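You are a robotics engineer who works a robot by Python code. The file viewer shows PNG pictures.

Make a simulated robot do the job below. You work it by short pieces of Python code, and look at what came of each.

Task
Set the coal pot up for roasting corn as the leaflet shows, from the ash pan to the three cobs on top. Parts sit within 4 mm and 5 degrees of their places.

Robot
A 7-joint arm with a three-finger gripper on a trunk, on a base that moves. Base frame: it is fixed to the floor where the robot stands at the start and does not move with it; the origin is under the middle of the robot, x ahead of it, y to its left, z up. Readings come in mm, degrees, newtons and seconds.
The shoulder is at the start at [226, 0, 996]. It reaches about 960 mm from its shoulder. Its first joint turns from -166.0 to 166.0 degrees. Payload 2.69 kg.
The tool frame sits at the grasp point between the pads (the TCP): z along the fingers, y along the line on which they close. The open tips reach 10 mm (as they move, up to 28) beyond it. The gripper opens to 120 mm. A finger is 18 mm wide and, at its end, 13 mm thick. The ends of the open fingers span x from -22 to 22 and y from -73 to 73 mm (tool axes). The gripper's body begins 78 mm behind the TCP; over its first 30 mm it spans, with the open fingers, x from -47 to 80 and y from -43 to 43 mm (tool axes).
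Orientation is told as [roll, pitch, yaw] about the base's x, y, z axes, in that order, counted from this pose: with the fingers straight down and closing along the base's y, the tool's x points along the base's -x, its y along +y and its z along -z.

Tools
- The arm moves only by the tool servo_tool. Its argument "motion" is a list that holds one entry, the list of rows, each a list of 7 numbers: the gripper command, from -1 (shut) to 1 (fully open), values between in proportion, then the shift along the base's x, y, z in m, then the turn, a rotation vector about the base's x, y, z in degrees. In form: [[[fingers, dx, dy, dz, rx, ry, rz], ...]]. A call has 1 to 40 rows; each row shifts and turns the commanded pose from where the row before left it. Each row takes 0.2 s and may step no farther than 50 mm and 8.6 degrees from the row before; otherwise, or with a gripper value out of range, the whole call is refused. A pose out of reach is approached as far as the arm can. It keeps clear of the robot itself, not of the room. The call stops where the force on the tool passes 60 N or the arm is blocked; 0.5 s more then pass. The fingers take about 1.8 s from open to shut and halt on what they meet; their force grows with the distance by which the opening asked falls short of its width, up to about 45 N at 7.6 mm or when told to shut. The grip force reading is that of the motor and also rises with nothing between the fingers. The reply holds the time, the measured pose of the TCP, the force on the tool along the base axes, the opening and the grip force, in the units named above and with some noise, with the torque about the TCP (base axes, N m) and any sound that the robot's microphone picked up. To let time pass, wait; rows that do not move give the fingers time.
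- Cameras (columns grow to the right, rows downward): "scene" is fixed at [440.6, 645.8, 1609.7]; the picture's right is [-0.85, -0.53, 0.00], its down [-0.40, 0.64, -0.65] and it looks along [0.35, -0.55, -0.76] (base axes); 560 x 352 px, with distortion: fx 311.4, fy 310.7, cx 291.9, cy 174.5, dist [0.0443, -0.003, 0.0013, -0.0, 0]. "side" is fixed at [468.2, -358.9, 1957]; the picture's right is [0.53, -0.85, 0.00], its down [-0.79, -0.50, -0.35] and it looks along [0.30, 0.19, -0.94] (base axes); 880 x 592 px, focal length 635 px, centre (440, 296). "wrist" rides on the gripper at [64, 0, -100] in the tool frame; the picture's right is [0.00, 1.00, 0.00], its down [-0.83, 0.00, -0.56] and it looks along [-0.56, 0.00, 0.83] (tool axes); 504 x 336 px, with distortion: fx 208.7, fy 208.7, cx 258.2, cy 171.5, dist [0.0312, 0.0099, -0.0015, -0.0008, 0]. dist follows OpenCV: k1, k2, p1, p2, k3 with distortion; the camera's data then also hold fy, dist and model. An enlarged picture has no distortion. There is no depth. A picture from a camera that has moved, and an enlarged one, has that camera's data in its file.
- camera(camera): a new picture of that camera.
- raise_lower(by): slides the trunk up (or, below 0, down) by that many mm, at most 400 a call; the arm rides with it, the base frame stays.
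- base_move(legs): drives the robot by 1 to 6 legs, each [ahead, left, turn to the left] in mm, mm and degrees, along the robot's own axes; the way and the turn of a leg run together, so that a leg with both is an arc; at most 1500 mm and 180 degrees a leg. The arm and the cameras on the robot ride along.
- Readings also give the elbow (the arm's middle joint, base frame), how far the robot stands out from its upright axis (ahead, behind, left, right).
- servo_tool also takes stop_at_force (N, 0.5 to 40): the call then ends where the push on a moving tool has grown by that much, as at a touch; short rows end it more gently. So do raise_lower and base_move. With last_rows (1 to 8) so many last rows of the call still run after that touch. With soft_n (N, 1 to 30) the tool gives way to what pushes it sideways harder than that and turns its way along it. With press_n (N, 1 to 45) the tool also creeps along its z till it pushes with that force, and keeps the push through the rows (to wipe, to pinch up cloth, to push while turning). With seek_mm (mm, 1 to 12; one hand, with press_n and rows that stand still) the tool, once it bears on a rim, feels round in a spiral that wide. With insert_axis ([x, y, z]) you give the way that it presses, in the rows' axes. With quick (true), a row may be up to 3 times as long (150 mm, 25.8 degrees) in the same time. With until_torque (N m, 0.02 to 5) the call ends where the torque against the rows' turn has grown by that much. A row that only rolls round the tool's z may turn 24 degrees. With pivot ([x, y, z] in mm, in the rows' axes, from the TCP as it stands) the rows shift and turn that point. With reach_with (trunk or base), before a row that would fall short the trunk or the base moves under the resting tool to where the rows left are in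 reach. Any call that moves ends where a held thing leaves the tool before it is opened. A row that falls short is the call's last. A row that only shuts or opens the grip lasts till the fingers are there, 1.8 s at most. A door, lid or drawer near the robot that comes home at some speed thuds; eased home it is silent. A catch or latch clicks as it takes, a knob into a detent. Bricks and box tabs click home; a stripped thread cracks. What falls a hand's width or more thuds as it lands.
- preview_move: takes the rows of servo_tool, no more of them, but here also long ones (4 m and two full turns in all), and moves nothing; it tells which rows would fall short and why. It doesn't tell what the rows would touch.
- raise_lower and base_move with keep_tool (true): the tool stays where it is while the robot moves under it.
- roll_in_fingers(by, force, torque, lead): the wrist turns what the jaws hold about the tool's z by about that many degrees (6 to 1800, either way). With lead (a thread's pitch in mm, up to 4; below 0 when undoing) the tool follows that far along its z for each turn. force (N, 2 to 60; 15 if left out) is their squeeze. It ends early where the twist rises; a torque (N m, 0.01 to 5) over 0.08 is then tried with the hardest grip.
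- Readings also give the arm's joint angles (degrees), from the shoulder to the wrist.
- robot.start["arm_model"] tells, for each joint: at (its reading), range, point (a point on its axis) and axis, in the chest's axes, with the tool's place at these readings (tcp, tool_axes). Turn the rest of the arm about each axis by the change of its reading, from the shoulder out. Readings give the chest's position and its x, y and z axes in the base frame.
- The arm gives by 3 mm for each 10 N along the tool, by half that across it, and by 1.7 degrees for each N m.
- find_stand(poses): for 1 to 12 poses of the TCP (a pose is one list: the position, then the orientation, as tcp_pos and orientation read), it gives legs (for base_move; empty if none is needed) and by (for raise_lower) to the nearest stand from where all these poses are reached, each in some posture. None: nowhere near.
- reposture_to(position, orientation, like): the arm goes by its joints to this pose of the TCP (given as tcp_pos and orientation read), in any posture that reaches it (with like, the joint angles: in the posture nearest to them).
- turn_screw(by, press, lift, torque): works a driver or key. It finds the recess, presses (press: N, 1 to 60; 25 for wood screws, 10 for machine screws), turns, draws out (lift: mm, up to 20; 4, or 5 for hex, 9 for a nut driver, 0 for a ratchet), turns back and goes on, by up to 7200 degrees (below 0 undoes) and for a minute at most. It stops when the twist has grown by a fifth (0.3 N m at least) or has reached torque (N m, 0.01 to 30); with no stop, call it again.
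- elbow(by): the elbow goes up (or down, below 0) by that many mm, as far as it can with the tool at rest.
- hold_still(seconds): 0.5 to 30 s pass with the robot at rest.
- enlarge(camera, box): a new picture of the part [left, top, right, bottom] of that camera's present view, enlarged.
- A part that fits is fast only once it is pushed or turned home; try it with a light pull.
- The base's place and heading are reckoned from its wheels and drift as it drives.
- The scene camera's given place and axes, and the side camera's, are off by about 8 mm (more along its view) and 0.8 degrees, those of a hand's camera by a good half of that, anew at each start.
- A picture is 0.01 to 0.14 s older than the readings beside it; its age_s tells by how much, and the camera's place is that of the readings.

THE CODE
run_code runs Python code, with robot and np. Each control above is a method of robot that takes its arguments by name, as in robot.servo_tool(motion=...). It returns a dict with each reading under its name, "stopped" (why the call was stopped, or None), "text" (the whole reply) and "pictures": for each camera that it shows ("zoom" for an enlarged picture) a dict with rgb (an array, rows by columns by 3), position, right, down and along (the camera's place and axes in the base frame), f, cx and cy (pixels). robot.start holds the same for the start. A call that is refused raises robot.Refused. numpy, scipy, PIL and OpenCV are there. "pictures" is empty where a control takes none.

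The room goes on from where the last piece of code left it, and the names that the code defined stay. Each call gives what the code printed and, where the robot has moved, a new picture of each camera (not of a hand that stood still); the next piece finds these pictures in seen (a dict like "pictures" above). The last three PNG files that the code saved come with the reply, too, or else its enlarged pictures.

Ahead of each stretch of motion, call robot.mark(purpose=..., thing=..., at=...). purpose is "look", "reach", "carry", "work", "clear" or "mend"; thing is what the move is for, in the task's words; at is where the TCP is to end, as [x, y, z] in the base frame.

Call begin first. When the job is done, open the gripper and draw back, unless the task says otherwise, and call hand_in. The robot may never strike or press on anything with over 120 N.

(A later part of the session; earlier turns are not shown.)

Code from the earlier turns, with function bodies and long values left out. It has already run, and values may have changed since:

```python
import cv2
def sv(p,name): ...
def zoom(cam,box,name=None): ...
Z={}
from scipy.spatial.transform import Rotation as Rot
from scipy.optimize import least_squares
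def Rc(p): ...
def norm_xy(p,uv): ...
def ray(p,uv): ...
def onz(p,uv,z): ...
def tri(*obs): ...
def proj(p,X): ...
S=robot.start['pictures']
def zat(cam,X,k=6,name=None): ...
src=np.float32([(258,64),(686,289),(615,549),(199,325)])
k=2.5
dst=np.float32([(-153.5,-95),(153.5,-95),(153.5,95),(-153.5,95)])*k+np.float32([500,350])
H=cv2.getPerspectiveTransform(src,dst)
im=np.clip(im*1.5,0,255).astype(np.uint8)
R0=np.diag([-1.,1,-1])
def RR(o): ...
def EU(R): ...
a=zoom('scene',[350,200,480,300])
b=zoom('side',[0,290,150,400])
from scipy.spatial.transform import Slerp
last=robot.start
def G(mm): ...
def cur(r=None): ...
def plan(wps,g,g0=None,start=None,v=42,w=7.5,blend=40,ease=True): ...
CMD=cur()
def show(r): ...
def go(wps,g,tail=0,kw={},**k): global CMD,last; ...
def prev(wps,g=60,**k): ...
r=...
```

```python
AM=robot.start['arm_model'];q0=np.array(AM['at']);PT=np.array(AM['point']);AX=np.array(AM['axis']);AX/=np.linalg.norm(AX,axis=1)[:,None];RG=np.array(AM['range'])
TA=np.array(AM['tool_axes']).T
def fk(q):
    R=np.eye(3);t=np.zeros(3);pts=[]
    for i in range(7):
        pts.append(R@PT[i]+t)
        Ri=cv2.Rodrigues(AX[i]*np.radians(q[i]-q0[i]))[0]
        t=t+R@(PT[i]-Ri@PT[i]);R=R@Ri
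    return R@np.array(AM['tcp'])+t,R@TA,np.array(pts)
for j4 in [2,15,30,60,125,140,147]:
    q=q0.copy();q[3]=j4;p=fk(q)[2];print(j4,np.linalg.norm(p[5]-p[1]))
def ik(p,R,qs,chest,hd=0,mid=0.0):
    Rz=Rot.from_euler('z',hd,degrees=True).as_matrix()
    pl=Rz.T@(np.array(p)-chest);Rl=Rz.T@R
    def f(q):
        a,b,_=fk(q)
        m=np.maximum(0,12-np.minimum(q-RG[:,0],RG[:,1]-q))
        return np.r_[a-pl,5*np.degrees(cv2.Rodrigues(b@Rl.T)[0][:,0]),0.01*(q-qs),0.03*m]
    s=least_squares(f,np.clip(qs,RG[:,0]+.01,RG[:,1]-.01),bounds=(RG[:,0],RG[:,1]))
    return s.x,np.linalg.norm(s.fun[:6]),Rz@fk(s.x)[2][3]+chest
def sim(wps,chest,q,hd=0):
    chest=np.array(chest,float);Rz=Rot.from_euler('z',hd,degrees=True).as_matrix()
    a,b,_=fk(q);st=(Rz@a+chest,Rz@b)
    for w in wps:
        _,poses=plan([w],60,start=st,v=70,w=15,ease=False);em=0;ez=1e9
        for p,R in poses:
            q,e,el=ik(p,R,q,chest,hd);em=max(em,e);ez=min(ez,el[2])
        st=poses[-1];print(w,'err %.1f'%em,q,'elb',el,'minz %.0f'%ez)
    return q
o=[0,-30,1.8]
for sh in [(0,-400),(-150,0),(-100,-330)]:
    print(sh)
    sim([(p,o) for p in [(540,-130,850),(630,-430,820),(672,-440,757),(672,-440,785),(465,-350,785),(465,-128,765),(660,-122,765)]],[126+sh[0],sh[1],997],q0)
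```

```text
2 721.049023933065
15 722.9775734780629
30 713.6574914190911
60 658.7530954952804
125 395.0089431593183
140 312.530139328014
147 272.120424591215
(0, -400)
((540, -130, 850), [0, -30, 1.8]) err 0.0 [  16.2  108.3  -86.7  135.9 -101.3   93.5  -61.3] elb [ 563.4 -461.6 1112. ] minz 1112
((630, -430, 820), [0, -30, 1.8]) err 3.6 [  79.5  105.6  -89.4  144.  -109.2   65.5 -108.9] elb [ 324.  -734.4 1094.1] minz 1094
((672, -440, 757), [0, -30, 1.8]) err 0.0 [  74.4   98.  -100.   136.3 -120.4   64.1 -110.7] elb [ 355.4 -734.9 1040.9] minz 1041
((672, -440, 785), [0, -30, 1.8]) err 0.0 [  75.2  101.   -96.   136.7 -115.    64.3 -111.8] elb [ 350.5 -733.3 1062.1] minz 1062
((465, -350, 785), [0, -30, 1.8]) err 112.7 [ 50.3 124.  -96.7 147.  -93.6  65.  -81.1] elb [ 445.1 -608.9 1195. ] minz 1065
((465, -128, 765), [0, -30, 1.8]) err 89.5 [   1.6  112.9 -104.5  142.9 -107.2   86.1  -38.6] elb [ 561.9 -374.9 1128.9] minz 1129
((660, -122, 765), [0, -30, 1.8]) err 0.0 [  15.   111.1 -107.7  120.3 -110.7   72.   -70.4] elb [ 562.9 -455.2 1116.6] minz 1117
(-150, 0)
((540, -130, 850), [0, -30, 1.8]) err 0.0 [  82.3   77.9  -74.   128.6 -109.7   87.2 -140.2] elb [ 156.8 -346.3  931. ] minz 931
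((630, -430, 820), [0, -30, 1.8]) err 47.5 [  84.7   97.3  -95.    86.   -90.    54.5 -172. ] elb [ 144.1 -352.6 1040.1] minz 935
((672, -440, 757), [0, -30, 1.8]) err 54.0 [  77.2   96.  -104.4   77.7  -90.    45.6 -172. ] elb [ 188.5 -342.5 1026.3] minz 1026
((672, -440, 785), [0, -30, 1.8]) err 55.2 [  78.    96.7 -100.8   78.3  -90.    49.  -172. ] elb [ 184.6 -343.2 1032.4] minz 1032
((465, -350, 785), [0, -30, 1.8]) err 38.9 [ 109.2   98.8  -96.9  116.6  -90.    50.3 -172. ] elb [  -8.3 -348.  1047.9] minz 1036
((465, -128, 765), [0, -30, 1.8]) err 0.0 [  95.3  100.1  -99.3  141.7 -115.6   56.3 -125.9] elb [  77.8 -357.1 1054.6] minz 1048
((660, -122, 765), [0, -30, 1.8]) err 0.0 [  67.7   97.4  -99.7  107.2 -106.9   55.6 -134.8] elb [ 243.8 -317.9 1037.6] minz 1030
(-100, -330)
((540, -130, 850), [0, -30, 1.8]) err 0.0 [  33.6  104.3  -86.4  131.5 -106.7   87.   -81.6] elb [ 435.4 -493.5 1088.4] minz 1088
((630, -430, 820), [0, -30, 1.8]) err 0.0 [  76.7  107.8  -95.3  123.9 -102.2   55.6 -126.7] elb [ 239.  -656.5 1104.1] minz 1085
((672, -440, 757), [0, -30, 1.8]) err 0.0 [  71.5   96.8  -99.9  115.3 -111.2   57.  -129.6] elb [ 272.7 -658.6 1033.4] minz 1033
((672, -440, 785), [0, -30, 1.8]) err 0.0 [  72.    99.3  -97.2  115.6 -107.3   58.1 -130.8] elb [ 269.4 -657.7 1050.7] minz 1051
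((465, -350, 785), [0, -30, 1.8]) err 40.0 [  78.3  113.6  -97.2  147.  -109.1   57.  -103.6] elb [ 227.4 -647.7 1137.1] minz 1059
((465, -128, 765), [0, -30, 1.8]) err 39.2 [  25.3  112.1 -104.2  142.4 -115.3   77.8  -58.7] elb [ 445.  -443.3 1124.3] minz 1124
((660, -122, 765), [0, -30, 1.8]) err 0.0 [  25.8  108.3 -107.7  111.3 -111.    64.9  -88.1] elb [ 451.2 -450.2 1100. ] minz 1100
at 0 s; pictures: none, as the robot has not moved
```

```python
def ik(p,R,qs,chest,hd=0):
    Rz=Rot.from_euler('z',hd,degrees=True).as_matrix()
    pl=Rz.T@(np.array(p)-chest);Rl=Rz.T@R
    def f(q):
        a,b,_=fk(q)
        m=np.maximum(0,12-np.minimum(q-RG[:,0],RG[:,1]-q))
        return np.r_[a-pl,5*Rot.from_matrix(b@Rl.T).as_rotvec(degrees=True),0.01*(q-qs),0.03*m]
    s=least_squares(f,np.clip(qs,RG[:,0]+.01,RG[:,1]-.01),bounds=(RG[:,0],RG[:,1]))
    return s.x,np.linalg.norm(s.fun[:6]),Rz@fk(s.x)[2][3]+chest
hd=-66;b=np.array([-57,-87]);ch=[b[0]+126*np.cos(np.radians(hd)),b[1]+126*np.sin(np.radians(hd)),997]
qa=sim([(p,o) for p in [(540,-340,880),(630,-430,820),(672,-440,757),(672,-440,775),(465,-400,775),(465,-128,765),(660,-122,765),(600,-122,850)]],ch,q0,hd)
print('B')
qb=sim([((560,-300,1000),[0,0,0]),((778,-675,900),[0,0,0]),((778,-675,770),[0,0,0]),((778,-675,950),[0,0,0]),((786,-122,950),[0,0,0]),((786,-122,860),[0,0,0]),((786,-122,950),[0,0,0]),((807,160,950),[0,0,0]),((807,160,810),[0,0,0]),((807,160,990),[0,0,0]),((783,5,990),[0,0,0]),((783,5,905),[0,0,0]),((1208,-192,900),[0,0,-90]),((1208,-192,810),[0,0,-90]),((1150,-192,990),[0,0,-90]),((790,-250,990),[0,0,0]),((790,-250,905),[0,0,0]),((737,-170,870),[0,0,-90]),((1117,-445,760),[0,0,-90]),((830,363,800),[0,0,-90])],[410,-170,997],np.array([40,108,-80,130,-80,100,-80.]))
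```

```text
((540, -340, 880), [0, -30, 1.8]) err 0.0 [   3.9   95.3  -78.6  124.  -103.4   78.5 -125.4] elb [ 190.6 -617.4 1037.4] minz 1037
((630, -430, 820), [0, -30, 1.8]) err 0.0 [   2.3   89.5  -85.7  104.1 -106.8   69.6 -143.5] elb [ 200.6 -615.   996.3] minz 996
((672, -440, 757), [0, -30, 1.8]) err 0.0 [  -2.7   84.7  -90.3   94.2 -110.9   64.1 -147.4] elb [ 227.3 -598.   963.7] minz 964
((672, -440, 775), [0, -30, 1.8]) err 0.0 [  -2.7   86.   -89.    94.4 -109.4   65.4 -147.6] elb [ 227.6 -598.6  972.9] minz 973
((465, -400, 775), [0, -30, 1.8]) err 0.0 [  21.9   85.9  -91.7  136.6 -116.7   71.7 -129.7] elb [  83.5 -650.9  970.1] minz 970
((465, -128, 765), [0, -30, 1.8]) err 0.0 [ -26.6   82.9  -91.9  132.8 -126.6   93.7  -90.3] elb [ 333.4 -492.7  951.6] minz 952
((660, -122, 765), [0, -30, 1.8]) err 0.0 [ -36.3   84.1  -88.7   95.8 -123.    79.  -113.6] elb [ 363.6 -440.   960.8] minz 955
((600, -122, 850), [0, -30, 1.8]) err 0.0 [ -32.9   90.1  -81.6  107.8 -116.    88.6 -108.5] elb [ 355.7 -460.5 1002.6] minz 981
B
((560, -300, 1000), [0, 0, 0]) err 28.3 [ 143.8  100.7  -30.6  146.3  -31.8  108.4 -161.1] elb [ 239.8 -390.2 1093.5] minz 1094
((778, -675, 900), [0, 0, 0]) err 100.2 [ 105.2   93.5  -73.8   98.7  -90.   105.3 -172. ] elb [ 448.8 -525.  1029.2] minz 998
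((778, -675, 770), [0, 0, 0]) err 95.8 [ 106.4  103.4 -101.7  103.2  -90.    75.5 -172. ] elb [ 443.6 -517.2 1073.8] minz 1050
((778, -675, 950), [0, 0, 0]) err 102.6 [ 102.    91.6  -64.2   95.3  -89.9  115.  -172. ] elb [ 466.5 -528.2 1022.6] minz 1023
((786, -122, 950), [0, 0, 0]) err 58.2 [  68.5  113.8  -61.4  135.6  -53.5   91.1 -106.4] elb [ 657.  -458.7 1157.8] minz 1025
((786, -122, 860), [0, 0, 0]) err 0.0 [  66.7  110.   -75.6  142.7  -66.6   82.5 -102.9] elb [ 674.1 -464.3 1128.5] minz 1129
((786, -122, 950), [0, 0, 0]) err 0.0 [  67.6  112.3  -61.1  135.6  -54.1   92.4 -105.5] elb [ 662.8 -460.1 1149.7] minz 1142
((807, 160, 950), [0, 0, 0]) err 0.0 [ 10.7 112.4 -77.2 107.6 -64.8  94.6 -79.5] elb [ 840.6 -197.4 1141.3] minz 1141
((807, 160, 810), [0, 0, 0]) err 0.0 [ 10.  103.1 -90.9 114.9 -78.5  83.7 -75.8] elb [ 861.5 -196.  1078.1] minz 1078
((807, 160, 990), [0, 0, 0]) err 0.0 [  9.6 112.7 -72.4 103.9 -63.3 100.2 -79.7] elb [ 838.9 -191.4 1145.9] minz 1105
((783, 5, 990), [0, 0, 0]) err 0.0 [ 35.5 107.6 -58.9 124.7 -57.1 103.4 -81.9] elb [ 802.5 -341.4 1123.2] minz 1123
((783, 5, 905), [0, 0, 0]) err 0.0 [ 36.4 101.8 -68.9 132.5 -67.   96.9 -80.3] elb [ 811.1 -351.  1083.2] minz 1083
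((1208, -192, 900), [0, 0, -90]) err 0.0 [ 17.9 101.5 -89.5  31.6 -84.4 100.  -75.8] elb [ 856.4 -244.9 1069.2] minz 1069
((1208, -192, 810), [0, 0, -90]) err 0.0 [ 22.   94.7 -91.2  40.4 -86.1  92.8 -71.6] elb [ 855.9 -271.9 1025.6] minz 1026
((1150, -192, 990), [0, 0, -90]) err 0.0 [ 29.2 110.4 -87.1  51.1 -75.5 104.9 -65.6] elb [ 821.1 -303.4 1124.5] minz 1057
((790, -250, 990), [0, 0, 0]) err 0.0 [  86.1  105.8  -54.9  129.7  -54.4  104.6 -126.7] elb [ 562.  -508.  1114.8] minz 1115
((790, -250, 905), [0, 0, 0]) err 0.0 [  87.2   99.9  -65.6  137.9  -65.1   98.4 -125.3] elb [ 559.2 -520.2 1073.1] minz 1073
((737, -170, 870), [0, 0, -90]) err 16.5 [ 83.8 118.1 -70.3 147.  -56.9  77.3 -26. ] elb [ 576.9 -476.4 1177.2] minz 1091
((1117, -445, 760), [0, 0, -90]) err 0.0 [  52.4   95.3 -100.2   57.   -80.    84.4  -86.4] elb [ 756.7 -433.1 1024.2] minz 1024
((830, 363, 800), [0, 0, -90]) err 0.0 [-23.3 100.8 -98.9  72.3 -77.   85.    4.2] elb [ 821.9    2.2 1059.1] minz 1037
at 0 s; pictures: none, as the robot has not moved
```

```python
import time
np.set_printoptions(precision=2,suppress=True,linewidth=170)
for i in range(3):
    r=robot.camera(camera='wrist');p=r['pictures']['wrist'];print(r.get('tcp_pos'),r.get('orientation'),p['position'],list(p['right']),list(p['along']))
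SZ={'wrist':(504,336),'side':(880,592),'scene':(560,352)}
def mosaic(cam,k,box=None):
    w,h=SZ[cam];box=box or [0,0,w,h];tw,th=int(round(w/k)),int(round(h/k))
    nx=max(1,int(np.ceil((box[2]-box[0]-tw)/(tw*.95)))+1);ny=max(1,int(np.ceil((box[3]-box[1]-th)/(th*.95)))+1)
    T=[zoom(cam,[int(x),int(y),int(x)+tw,int(y)+th]) for y in np.linspace(box[1],box[3]-th,ny) for x in np.linspace(box[0],box[2]-tw,nx)]
    f=float(np.mean([t['f'] for t in T]))
    x0=min(-t['cx']/t['f'] for t in T);y0=min(-t['cy']/t['f'] for t in T)
    x1=max((t['rgb'].shape[1]-t['cx'])/t['f'] for t in T);y1=max((t['rgb'].shape[0]-t['cy'])/t['f'] for t in T)
    W,Hh=int((x1-x0)*f),int((y1-y0)*f);cx,cy=-x0*f,-y0*f
    acc=np.zeros((Hh,W,3),np.float32);ws=np.zeros((Hh,W),np.float32)
    for t in T:
        s=f/t['f'];A=np.array([[s,0,cx-s*t['cx']],[0,s,cy-s*t['cy']]])
        hh,ww=t['rgb'].shape[:2];wt=np.outer(np.minimum(np.minimum(np.arange(hh),np.arange(hh)[::-1]),15)+.01,np.minimum(np.minimum(np.arange(ww),np.arange(ww)[::-1]),20)+.01).astype(np.float32)
        ox,oy=max(0,int(A[0,2])),max(0,int(A[1,2]));A[0,2]-=ox;A[1,2]-=oy;sz=(min(W-ox,int(ww*s)+3),min(Hh-oy,int(hh*s)+3))
        wq=cv2.warpAffine(wt,A,sz);acc[oy:oy+sz[1],ox:ox+sz[0]]+=cv2.warpAffine(t['rgb'].astype(np.float32),A,sz,flags=cv2.INTER_CUBIC,borderMode=cv2.BORDER_REPLICATE)*wq[...,None];ws[oy:oy+sz[1],ox:ox+sz[0]]+=wq
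    p={a:np.mean([t[a] for t in T],axis=0) for a in ['position','right','down','along']}
    p.update(f=f,cx=cx,cy=cy,rgb=np.clip(acc/np.maximum(ws,1e-6)[...,None],0,255).astype(np.uint8),cam=cam,stand=STAND,cmd=(CMD[0].copy(),CMD[1].copy()),tcp=cur())
    return p
STAND=0;M={}
t=time.time();M['w0']=mosaic('wrist',3);print(time.time()-t,M['w0']['rgb'].shape)
M['side0']=mosaic('side',5,[120,90,760,560]);print(time.time()-t,M['side0']['rgb'].shape)
M['scene0']=mosaic('scene',5,[150,65,430,310]);print(time.time()-t,M['scene0']['rgb'].shape)
sv(M['w0'],'a.png');sv(M['scene0'],'b.png')
```

```text
None None [ 333.9  264.  1097. ] [np.float64(-0.0046), np.float64(1.0), np.float64(0.0002)] [np.float64(0.5557), np.float64(0.0027), np.float64(-0.8314)]
None None [ 333.9  264.  1097. ] [np.float64(-0.0046), np.float64(1.0), np.float64(0.0002)] [np.float64(0.5557), np.float64(0.0027), np.float64(-0.8314)]
None None [ 333.9  264.  1097. ] [np.float64(-0.0046), np.float64(1.0), np.float64(0.0002)] [np.float64(0.5557), np.float64(0.0027), np.float64(-0.8314)]
5.076728820800781 (987, 1471, 3)
16.880018949508667 (2351, 3199, 3)
21.046598434448242 (1222, 1396, 3)
at 0 s; pictures: a.png, b.png
```

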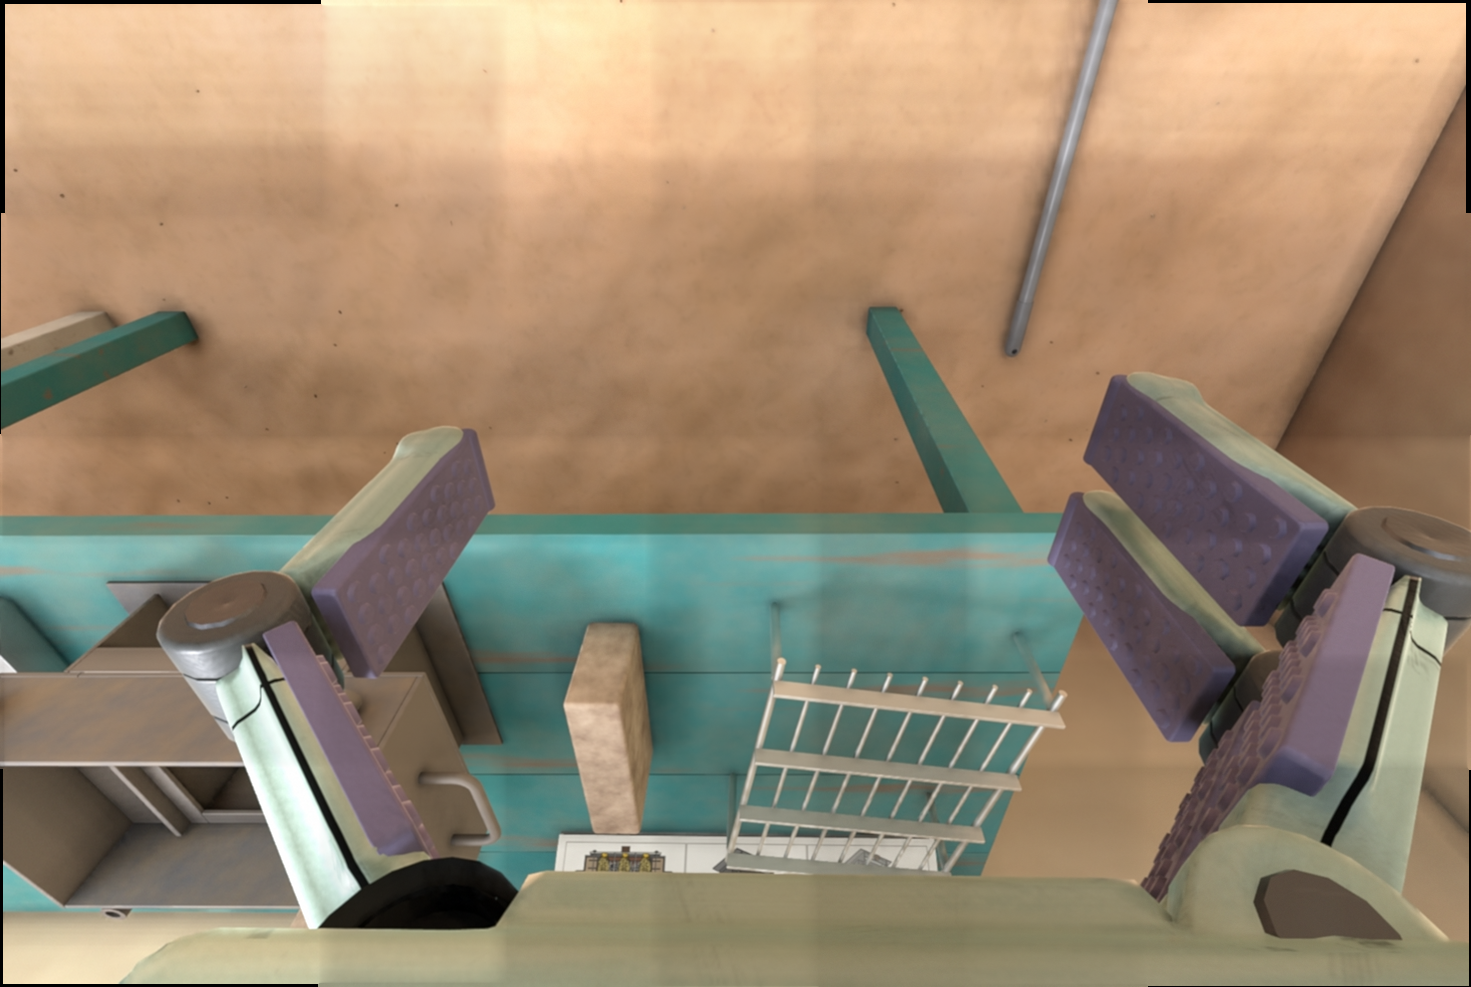

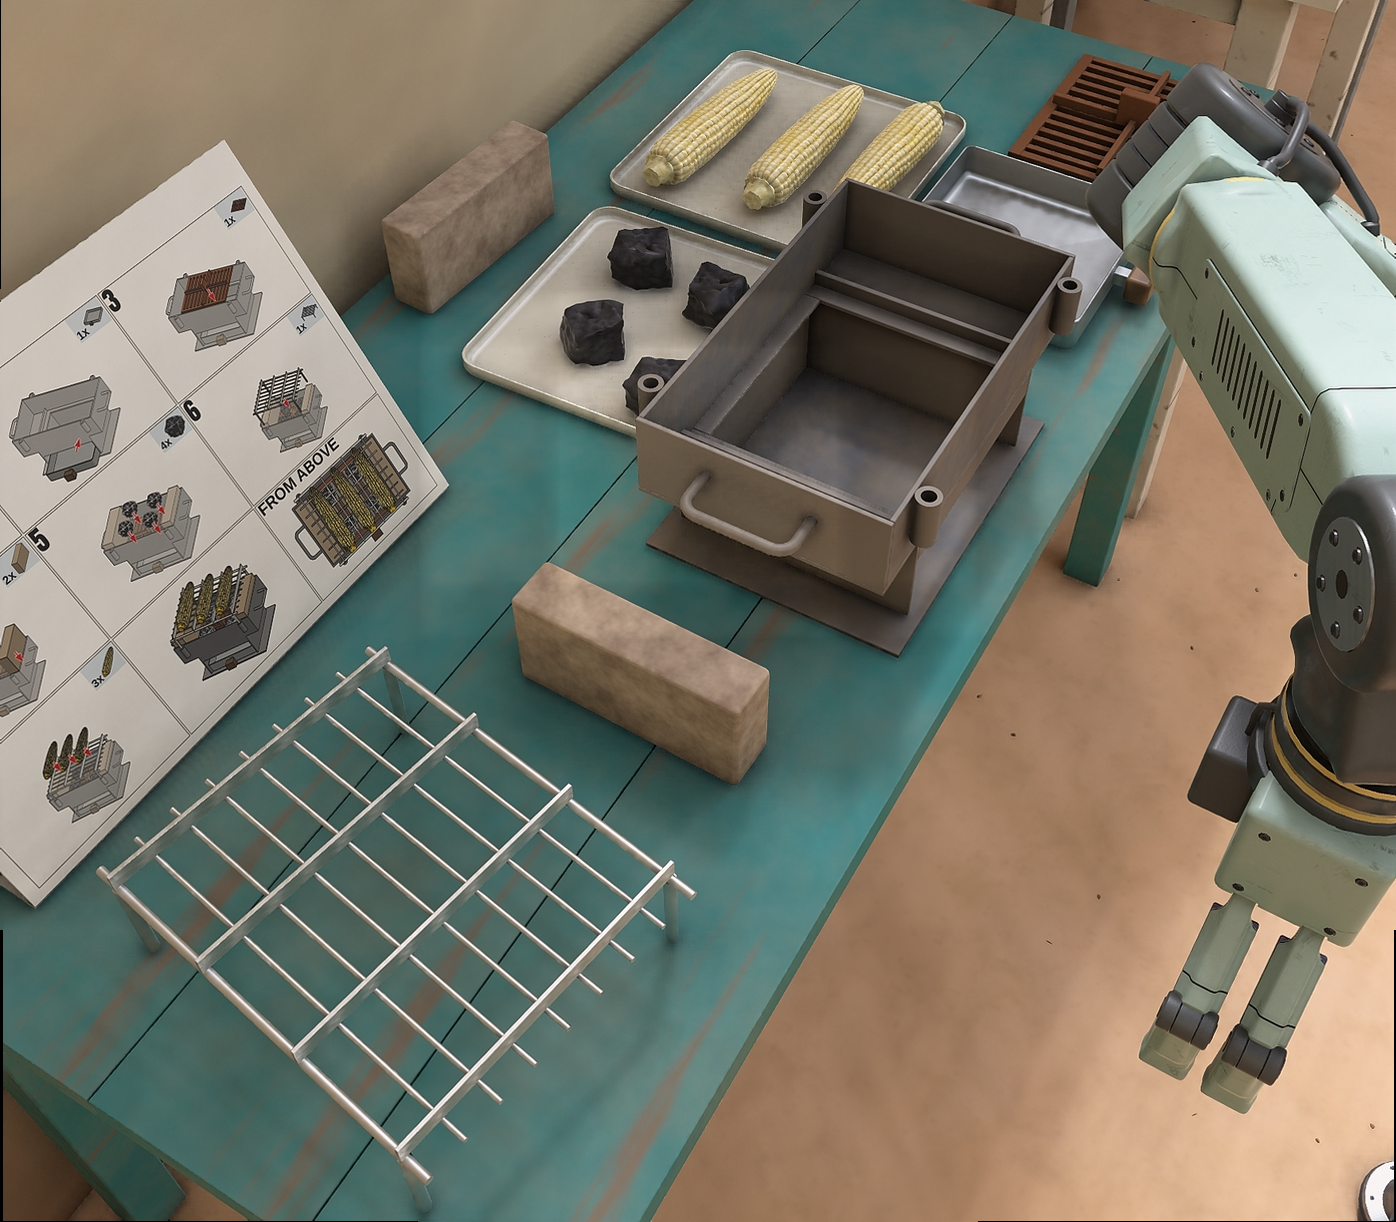

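```python
robot.mark(purpose='reach',thing='ash pan',at=[672,-440,757])
last=robot.base_move(legs=[[0,-110,-66]]);show(last);print(last['robot x, y, heading'],last['stands out']);CMD=cur();STAND=1
r=prev([((545,-340,870),[0,-30,1.8])],60)
if not r['would fall short'] and not last['stopped']:
    go([((545,-340,870),[0,-30,1.8])],60)
    M['w1']=mosaic('wrist',3);sv(M['w1'],'a.png')
```

```text
{'stopped': None, 'time_s': 3.4, 'tcp_pos': [343.4, -350.0, 998.5], 'orientation': [0.0, 0.0, -66.4], 'wrist_force': [0.3, 0.3, 0.1], 'moment': [0.02, 0.03, 0.05], 'finger_gap': 120.0, 'finger_force': 0.0, 'joint angles': [12.3, 108.3, -57.2, 125.0, -55.3, 103.9, -57.5], 'elbow': [124.8, -621.3, 1128.0], 'chest position': [-6.9, -205.2, 994.8]}
[-56.0, -92.1, -66.5] [638.0, 306.0, 345.0, 306.0]
12 every row is in reach
Traceback (most recent call last):
  File "code14", line 5, in <module>
    if not r['would fall short'] and not last['stopped']:
           ~^^^^^^^^^^^^^^^^^^^^
KeyError: 'would fall short'
at 3 s; pictures: scene, wrist, side
```

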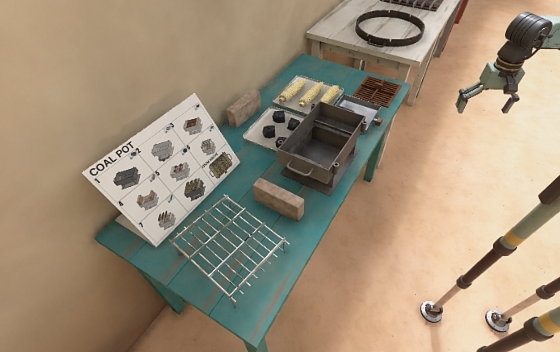

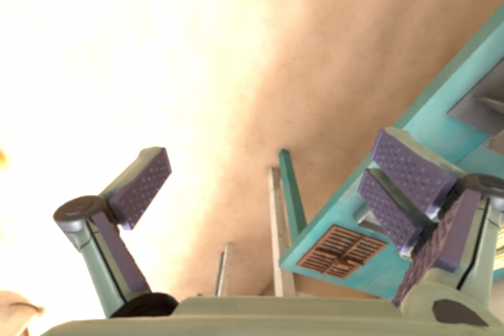

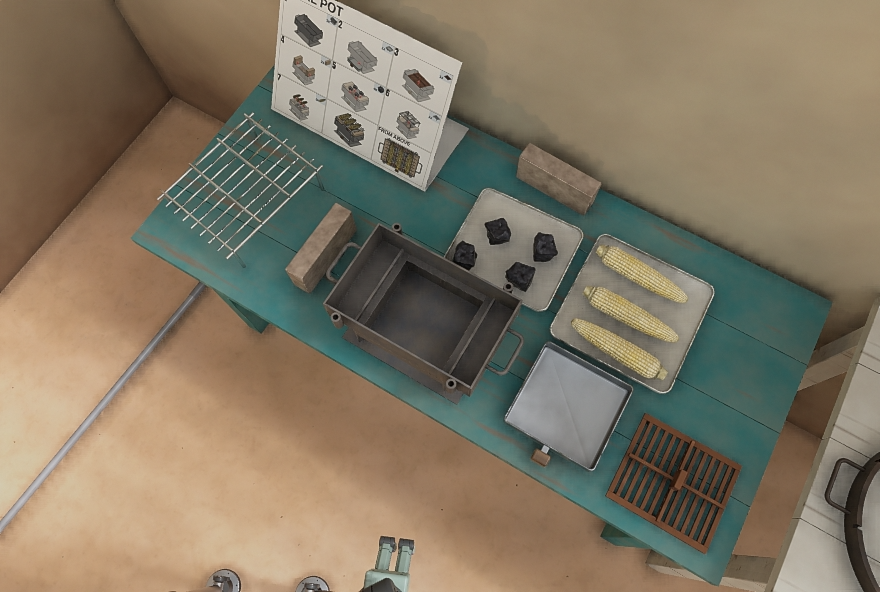

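```python
M['w1']=mosaic('wrist',3)
M['side1']=mosaic('side',5,[120,90,760,592]);M['scene1']=mosaic('scene',6,[150,55,430,310])
M['hs1']=mosaic('scene',6,[445,55,539,114])
go([((545,-350,865),[0,-30,1.8])],60)
M['w2']=mosaic('wrist',3);sv(M['w2'],'a.png')
def hand(n):
    c=CMD[0]-CMD[1][:,2]*50
    for cam,k in [('side',4),('scene',5)]:
        p=zat(cam,c,k);p.update(cam=cam,stand=STAND,cmd=CMD,tcp=cur());M['h%s%s'%(cam,n)]=p
hand(2);sv(M['hside2'],'b.png');sv(M['hscene2'],'c.png')
for k in ['w0','w1','w2']:
    p=M[k]
    for key in ['tcp','cmd']:
        t,R=p[key];print(k,key,R.T@(p['position']-t),Rot.from_matrix(R.T@Rc(p)).as_euler('xyz',degrees=True))
```

```text
12 rows; cmd [ 545. -350.  865.] [ -0.  -30.    1.8]
{'stopped': None, 'time_s': 6.3, 'tcp_pos': [545.7, -352.3, 864.9], 'orientation': [-0.1, -30.0, 1.4], 'wrist_force': [-0.5, 0.0, 0.9], 'moment': [0.0, -0.02, -0.01], 'finger_gap': 60.0, 'finger_force': 0.1, 'joint angles': [3.9, 95.7, -81.4, 122.9, -104.4, 75.6, -125.9], 'elbow': [185.4, -621.6, 1035.3], 'chest position': [-7.1, -205.2, 995.0]}
w0 tcp [ 66.8   0.1 -99. ] [-33.76   0.01  89.74]
w0 cmd [ 66.8   0.1 -99. ] [-33.76   0.01  89.74]
w1 tcp [ 64.37  -1.45 -97.4 ] [-33.78   0.08  89.82]
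w1 cmd [ 64.37  -1.45 -97.4 ] [-33.78   0.08  89.82]
w2 tcp [ 65.07   0.42 -99.92] [-33.82   0.21  89.78]
w2 cmd [ 64.57  -0.98 -99.52] [-33.82  -0.09  90.13]
at 6 s; pictures: scene, wrist, side, a.png, b.png, c.png
```

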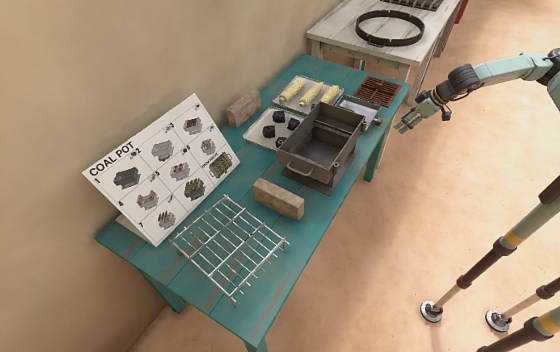

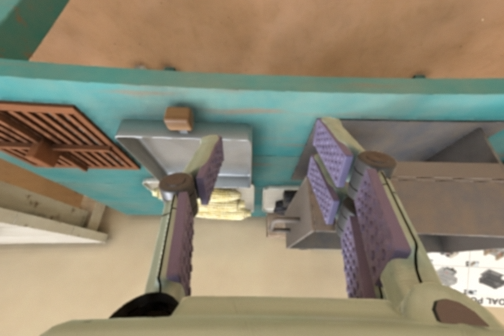

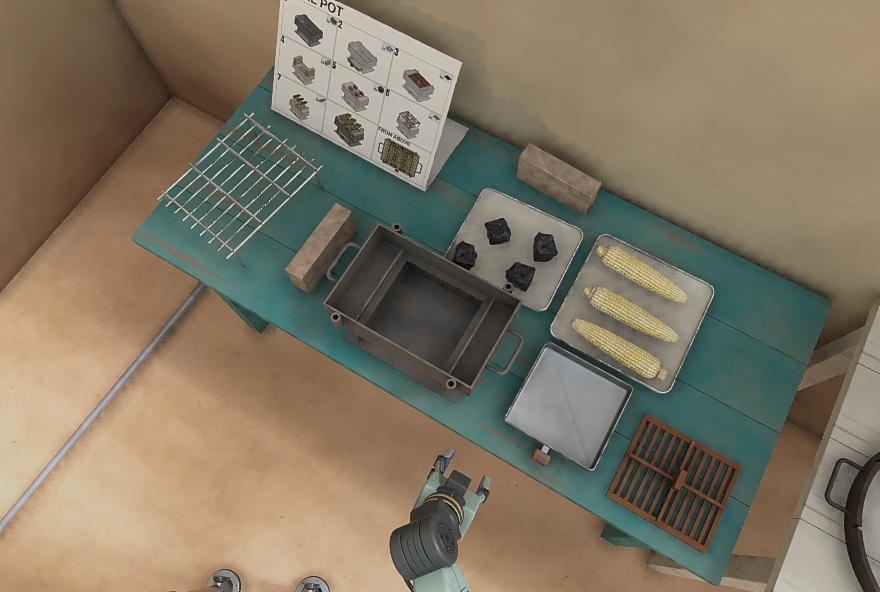

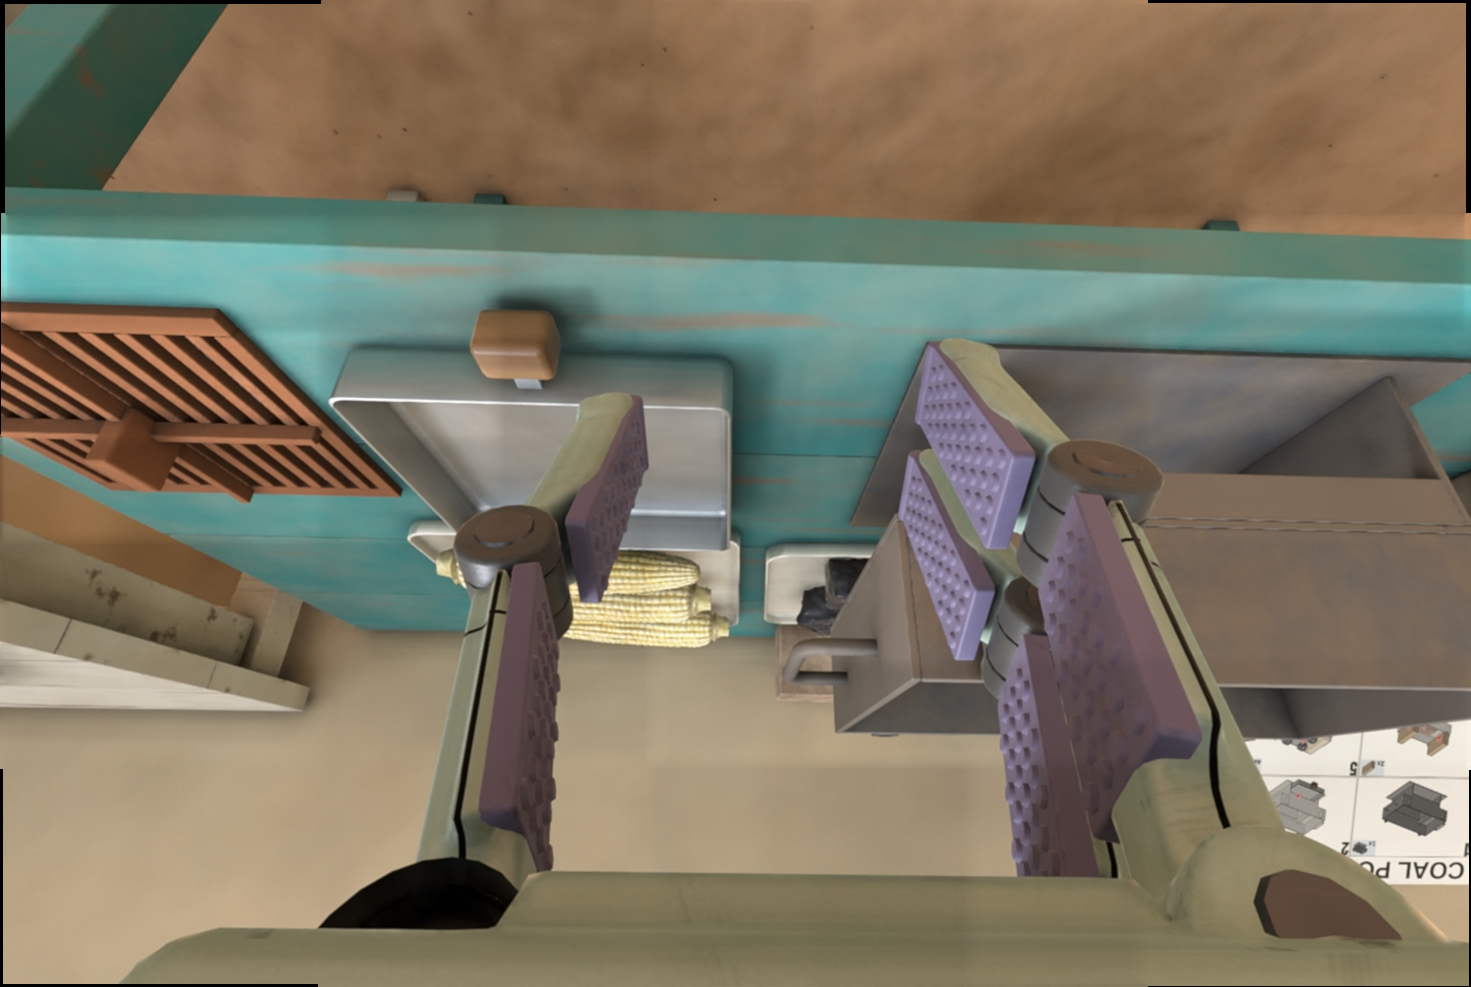

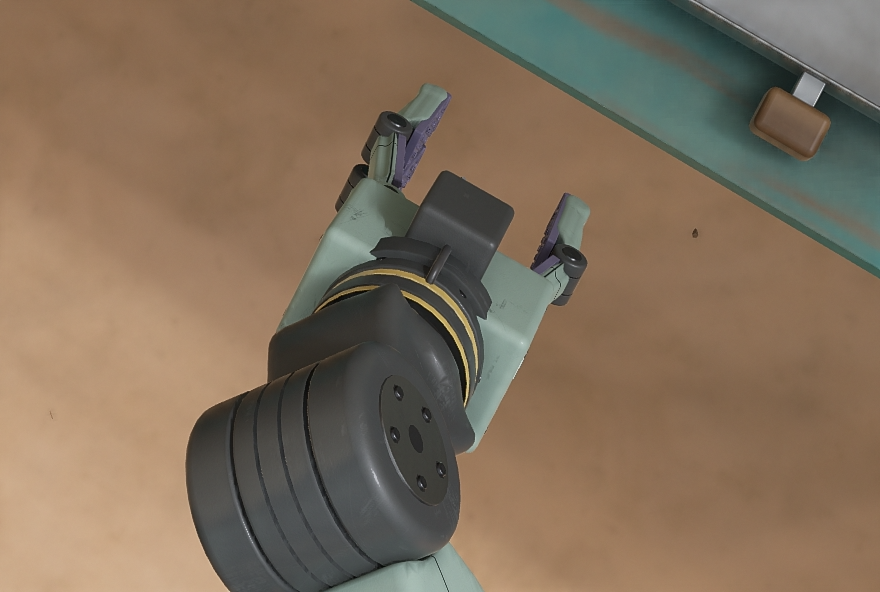

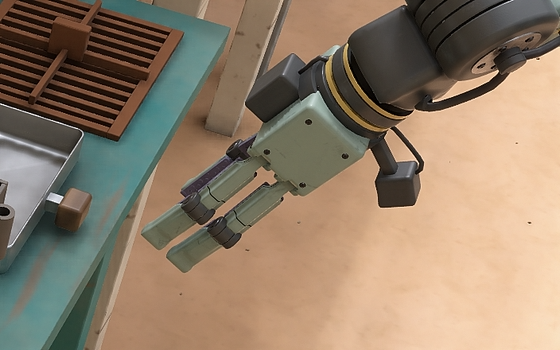

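```python
# bundle adjustment: world = readings of stand 1
OBS={}   # (view,feat)->uv
XF={}    # feature -> xyz (world, or tool frame for names starting with '@')
PRI={}   # feature -> (xyz, sigma)
LEVEL=[] # groups of features at one height
RM0=Rot.from_euler('xyz',[-33.8,0,90],degrees=True).as_matrix();TM0=np.array([64.,0,-100])
PAR={'side':np.zeros(6),'scene':np.zeros(6),'wrist':np.zeros(6)}
POSE={}  # pose id -> (t,R,stand,sig_t,sig_r)
rv=lambda v:cv2.Rodrigues(np.radians(np.array(v,float)))[0]
CEN=np.array([780.,-130,0]);REF=1
def s2w(t,R,st,P=None):
    P=P or PAR;d=P.get('st%d'%st,np.zeros(6));Rd=rv(d[3:]);return Rd@(np.array(t,float)-CEN)+CEN+d[:3],Rd@R
def w2s(t,R,st):
    d=PAR.get('st%d'%st,np.zeros(6));Rd=rv(d[3:]);return Rd.T@(np.array(t,float)-CEN-d[:3])+CEN,Rd.T@R
def toolpose(i,P=None):
    P=P or PAR;t,R,st=POSE[i][:3];d=P.get('p%s'%i,np.zeros(6));return s2w(t+d[:3],rv(d[3:])@R,st,P)
RCF={c:Rc(S[c]) for c in ['side','scene']}
def campose(v,P=None):
    P=P or PAR;p=M[v];d=P[p['cam']]
    if p['cam']=='wrist':
        t,R=toolpose(p['pid'],P);return t+R@(TM0+d[:3]),R@rv(d[3:])@RM0
    return S[p['cam']]['position']+d[:3],rv(d[3:])@RCF[p['cam']]
def V(v):
    p=dict(M[v]);t,R=campose(v);p.update(position=t,right=R[:,0],down=R[:,1],along=R[:,2]);return p
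def featw(v,f,X=None,P=None):
    x=(X or XF)[f]
    if f[0]=='@': t,R=toolpose(M[v]['pid'],P);return t+R@x
    return x
def addpose(i,views,st=0.8,sr=0.12):
    w=[M[v] for v in views if M[v]['cam']=='wrist'][0]
    Rw=Rc(w)@RM0.T;R=Rot.from_matrix(np.array([Rw,w['tcp'][1]])).mean().as_matrix();t=(w['position']-R@TM0+w['tcp'][0])/2
    POSE[i]=(t,R,w['stand'],st,sr);PAR.setdefault('p%s'%i,np.zeros(6));PAR.setdefault('st%d'%w['stand'],np.zeros(6))
    for v in views:M[v]['pid']=i
EXTRA=[]
def ba(thr=2.0):
    ks=list(PAR);fs=sorted({f for v,f in OBS});obs=list(OBS.items());vs=sorted({v for v,f in OBS})
    byv={v:[f for (vv,f),u in obs if vv==v] for v in vs};UV={v:np.array([OBS[v,f] for f in byv[v]],float) for v in vs}
    def un(x): return {k:x[6*i:6*i+6] for i,k in enumerate(ks)},{f:x[6*len(ks)+3*i:6*len(ks)+3*i+3] for i,f in enumerate(fs)}
    def rep(v,P,X):
        t,R=campose(v,P);p=M[v];tp=toolpose(p['pid'],P) if 'pid' in p else None
        W=np.array([tp[0]+tp[1]@X[f] if f[0]=='@' else X[f] for f in byv[v]]);c=(W-t)@R
        return c[:,:2]/c[:,2:]*p['f']+[p['cx'],p['cy']]-UV[v],c[:,2:]/p['f']
    def F(x):
        P,X=un(x);r=[]
        for v in vs:
            e,mmpx=rep(v,P,X);r.append((e/np.sqrt(0.7**2+(0.25/mmpx)**2)).ravel())
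        for k in ks:
            if k in('side','scene'):s=[8,8,10,.8,.8,.8]
            elif k=='wrist':s=[3,3,3,.4,.4,.4]
            elif k[:2]=='st':s=[.01]*3+[.001]*3 if k=='st%d'%REF else [15,15,.3,.01,.01,2]
            else: q=POSE[k[1:]];s=[q[3]]*3+[q[4]]*3
            r.append(P[k]/s)
        for f,(a,s) in PRI.items():
            if f in X:r.append((X[f]-a)/s)
        for g in LEVEL:
            z=np.array([X[f][2] for f in g if f in X])
            if len(z)>1:r.append((z-z.mean())/.25)
        for e in EXTRA:r.append(np.atleast_1d(e(P,X)))
        return np.concatenate(r)
    s=least_squares(F,np.concatenate([PAR[k] for k in ks]+[XF[f] for f in fs]),loss='soft_l1',f_scale=2,x_scale='jac',max_nfev=40)
    P,X=un(s.x);PAR.update(P);XF.update(X)
    for v in vs:
        e,mm=rep(v,P,X);n=np.linalg.norm(e*mm,axis=1);print(v,len(n),'rms mm %.2f'%np.sqrt((n**2).mean()),[(f,e[i].round(1).tolist()) for i,f in enumerate(byv[v]) if n[i]>thr])
    return s
def addobs(v,d):
    for f,u in d.items():OBS[v,f]=u
def initf():
    for f in {f for v,f in OBS}-set(XF):
        o=[]
        for (v,g),u in OBS.items():
            if g==f:
                p=V(v)
                if f[0]=='@':
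                    t,R=toolpose(p['pid']);p.update(position=R.T@(p['position']-t),right=R.T@p['right'],down=R.T@p['down'],along=R.T@p['along'])
                o.append((p,u))
        XF[f]=np.array(PRI[f][0],float) if f in PRI else tri(*o)[0]
def sheet(items,name,half=20,T=120,nc=10):
    global SH;SH=[];nr=(len(items)+nc-1)//nc;out=np.zeros((nr*T,nc*T,3),np.uint8)
    for i,(v,f) in enumerate(items):
        p=V(v);u=proj(p,featw(v,f))[0];s=T/(2*half)
        im=cv2.warpAffine(p['rgb'],np.array([[s,0,T/2-s*u[0]],[0,s,T/2-s*u[1]]]),(T,T),flags=cv2.INTER_CUBIC).astype(float)
        lo,hi=np.percentile(im,[1,99]);im=np.clip((im-lo)/max(hi-lo,30)*220+20,0,255).astype(np.uint8)
        cv2.circle(im,(T//2,T//2),1,(255,0,0),-1);cv2.putText(im,v+' '+f,(2,10),0,.35,(255,255,0),1);im[0]=255;im[:,0]=255
        out[i//nc*T:i//nc*T+T,i%nc*T:i%nc*T+T]=im;SH.append((v,f,u,s,T,nc))
    sv(out,name)
def clicks(L):
    for x,y in L:
        T,nc=SH[0][4:];v,f,u,s,_,_=SH[int(y//T)*nc+int(x//T)];OBS[v,f]=tuple(u+(np.array([x%T,y%T])-T/2)/s)
for k in ['pot','pan','rack','tray','knob','lug']:M['z'+k]=dict(Z[k],cam='side')
for k in ['spot','srack','sgrate']:M['z'+k]=dict(Z[k],cam='scene')
addpose('0',['w0','scene0','side0']);addpose('1',['w1','side1','scene1','hs1']);addpose('2',['w2','hside2','hscene2'])
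addobs('zpot',dict(sFL=(356,49),sNL=(176,316),sNR=(517,514),sFR=(686,227),pFL=(305,39),pNL=(138,279),pNR=(575,529),pFR=(728,266),bNL=(194,377),bNR=(535,574)))
addobs('zpan',dict(gFL=(492,213),gFR=(742,350),gNR=(648,575),gNL=(391,425)))
addobs('scene0',dict(sFL=(651,383),sNL=(929,496),sNR=(1069,286),sFR=(815,198),pFL=(636,418),pNL=(893,524),pNR=(1076,256),pFR=(847,179),bNL=(897,655),bNR=(1044,422),bFL=(645,543),gFL=(1009,152),gFR=(1085,54)))
addobs('hscene2',dict(gNR=(184,32),gNL=(119,135)))
addobs('w2',dict(pNR=(918,680),pFR=(836,731),bFR=(850,524),gNL=(217,322),gFL=(401,496)))
addobs('w0',dict(pFR=(64,906),bNR=(108,582),bFL=(502,743),sFR=(116,913)))
addobs('scene0',{'@s1':(1264,836),'@s2':(1361,882),'@s3':(1329,931),'@s4':(1238,887)})
addobs('hscene2',{'@s1':(308,124),'@s2':(345,156),'@s3':(302,185),'@s4':(267,153)})
LEVEL+=[['sFL','sNL','sNR','sFR'],['pFL','pNL','pNR','pFR'],['bNL','bNR','bFL','bFR'],['gFL','gFR','gNR','gNL']]
XF['bFR']=np.array([895.,-255,721])
initf();ba()
for k in PAR:print(k,PAR[k])
for k in sorted(XF):print(k,XF[k])
sv(M['w1']['rgb'][150:900,700:],'b.png');sv(M['hs1'],'c.png')
```

```text
hscene2 6 rms mm 0.50 []
scene0 17 rms mm 0.41 []
w0 4 rms mm 0.56 []
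w2 5 rms mm 0.16 []
zpan 4 rms mm 0.15 []
zpot 10 rms mm 0.36 []
side [-10.16   1.11   1.71   0.06   0.39  -1.49]
scene [ 3.56 -2.52 -5.79  0.02 -0.34 -1.41]
wrist [ 1.76  0.17 -0.5   0.16 -0.5  -0.88]
p0 [-0.01 -0.05  0.36 -0.04 -0.05 -0.01]
st0 [ -5.14 -20.24   0.05   0.    -0.    -0.89]
p1 [ 0. -0. -0.  0.  0. -0.]
st1 [ 0.  0. -0. -0. -0.  0.]
p2 [ 0.07  0.06 -0.34 -0.01  0.01  0.07]
@s1 [ -20.76   56.33 -130.69]
@s2 [  12.65   57.37 -131.96]
@s3 [ 12.42  56.98 -95.73]
@s4 [-20.9   56.97 -95.83]
bFL [880.17   5.22 722.65]
bFR [ 879.35 -263.08  722.68]
bNL [670.36   5.09 722.68]
bNR [ 671.4  -264.21  722.71]
gFL [ 840.8  -585.93  727.46]
gFR [ 841.92 -783.62  727.43]
gNL [ 664.54 -586.38  727.54]
gNR [ 664.98 -783.3   727.44]
pFL [868.6   24.66 875.12]
pFR [ 869.03 -282.62  875.16]
pNL [678.6   24.42 875.21]
pNR [ 679.6  -282.31  875.29]
sFL [878.29  -8.2  875.43]
sFR [ 878.79 -247.9   875.4 ]
sNL [670.    -8.93 875.33]
sNR [ 670.59 -248.56  875.29]
at 6 s; pictures: b.png, c.png
```

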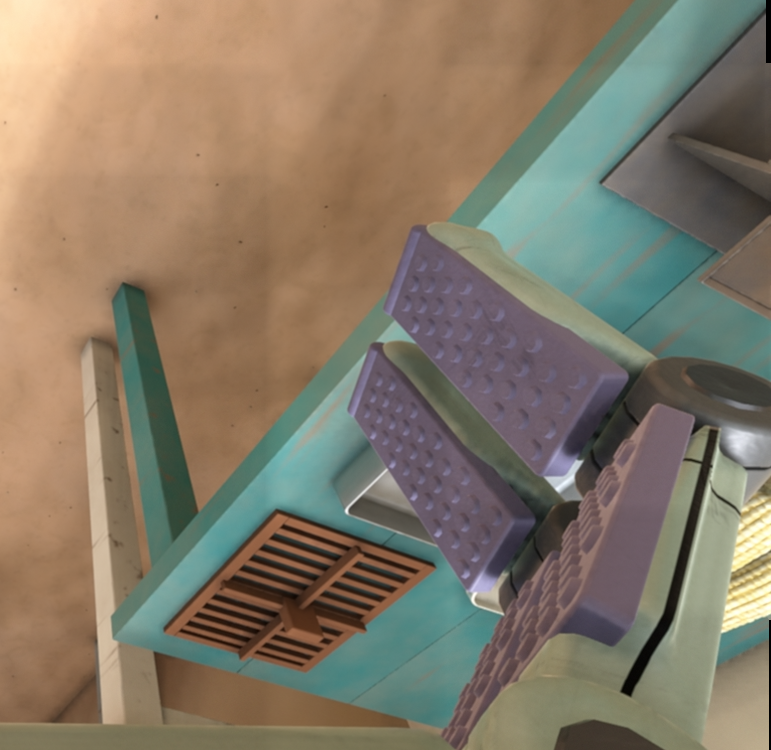

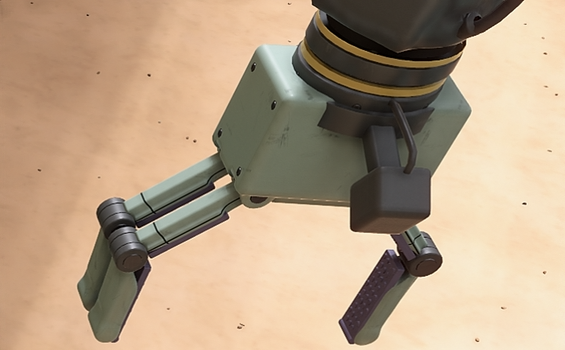

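```python
addobs('w1',dict(gNL=(977,663),gNR=(864,782),gFR=(1005,821),gFL=(1136,717),bNR=(1301,333)))
addobs('hs1',{'@s1':(253,66),'@s2':(274,105),'@s3':(238,172),'@s4':(220,132)})
tipx={'a':(9,-1),'b':(-9,-1),'c':(22,1),'d':(4,1),'e':(-4,1),'f':(-22,1)}
for k,(x,s) in tipx.items():
    PRI['@%s120'%k]=(np.array([x,s*60,10.]),np.array([.7,.5,1.]));PRI['@%s60'%k]=(np.array([x,s*30,26.]),np.array([.7,.5,4.]))
addobs('w0',{'@a120':(477,431),'@b120':(495,504),'@c120':(1115,378),'@d120':(1084,457),'@e120':(1071,494),'@f120':(1048,560)})
addobs('w2',{'@a60':(643,397),'@b60':(649,467),'@c60':(927,343),'@d60':(915,417),'@e60':(909,453),'@f60':(898,515)})
addobs('hside2',{'@f60':(452,96),'@b60':(565,193)})
addobs('hs1',{'@b120':(338,322),'@a120':(350,344)})
LEVEL+=[['@%s60'%k for k in tipx],['@%s120'%k for k in tipx]]
initf();ba()
for k in PAR:print(k,PAR[k])
print({k:XF[k].round(1).tolist() for k in sorted(XF)})
sheet([k for k in OBS],'a.png',half=12,T=110,nc=12)
```

```text
hs1 6 rms mm 0.35 []
hscene2 6 rms mm 0.62 []
hside2 2 rms mm 0.17 []
scene0 17 rms mm 0.45 []
w0 10 rms mm 0.40 []
w1 5 rms mm 0.71 []
w2 11 rms mm 0.29 []
zpan 4 rms mm 0.19 []
zpot 10 rms mm 0.38 []
side [-11.43  -7.4   -0.21   0.09   0.42  -1.53]
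scene [  3.03 -10.29  -6.14   0.06  -0.26  -1.43]
wrist [ 2.91 -6.43  0.96  0.31 -0.4  -0.66]
p0 [-0.01 -0.04  0.02 -0.07 -0.02 -0.01]
st0 [ -4.33 -17.4    0.    -0.    -0.    -1.12]
p1 [ 0.46 -0.12  0.47  0.03 -0.1   0.02]
st1 [ 0.  0.  0. -0. -0.  0.]
p2 [-0.38  0.32 -0.45 -0.05 -0.01  0.04]
{'@a120': [9.0, -60.1, 9.9], '@a60': [8.7, -30.0, 26.8], '@b120': [-8.7, -60.1, 9.9], '@b60': [-9.1, -30.2, 26.8], '@c120': [21.7, 60.4, 9.8], '@c60': [21.7, 29.8, 26.8], '@d120': [4.6, 60.1, 9.9], '@d60': [4.6, 30.0, 26.8], '@e120': [-4.1, 60.1, 9.8], '@e60': [-4.4, 30.0, 26.8], '@f120': [-21.8, 60.2, 9.9], '@f60': [-22.1, 30.1, 26.9], '@s1': [-17.0, 42.6, -127.6], '@s2': [17.0, 42.2, -127.4], '@s3': [16.7, 42.3, -91.0], '@s4': [-17.0, 42.6, -91.8], 'bFL': [878.6, -2.4, 720.4], 'bFR': [878.1, -271.9, 720.4], 'bNL': [668.7, -2.8, 720.4], 'bNR': [669.4, -272.0, 720.4], 'gFL': [838.8, -594.1, 725.2], 'gFR': [839.8, -791.6, 725.2], 'gNL': [662.5, -594.3, 725.3], 'gNR': [662.7, -791.3, 725.2], 'pFL': [867.2, 16.6, 872.9], 'pFR': [867.4, -291.1, 872.9], 'pNL': [677.1, 16.4, 873.1], 'pNR': [677.8, -290.3, 873.2], 'sFL': [876.8, -16.3, 873.3], 'sFR': [877.1, -256.0, 873.3], 'sNL': [668.4, -17.0, 873.2], 'sNR': [668.9, -256.7, 873.2]}
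at 6 s; pictures: a.png
```

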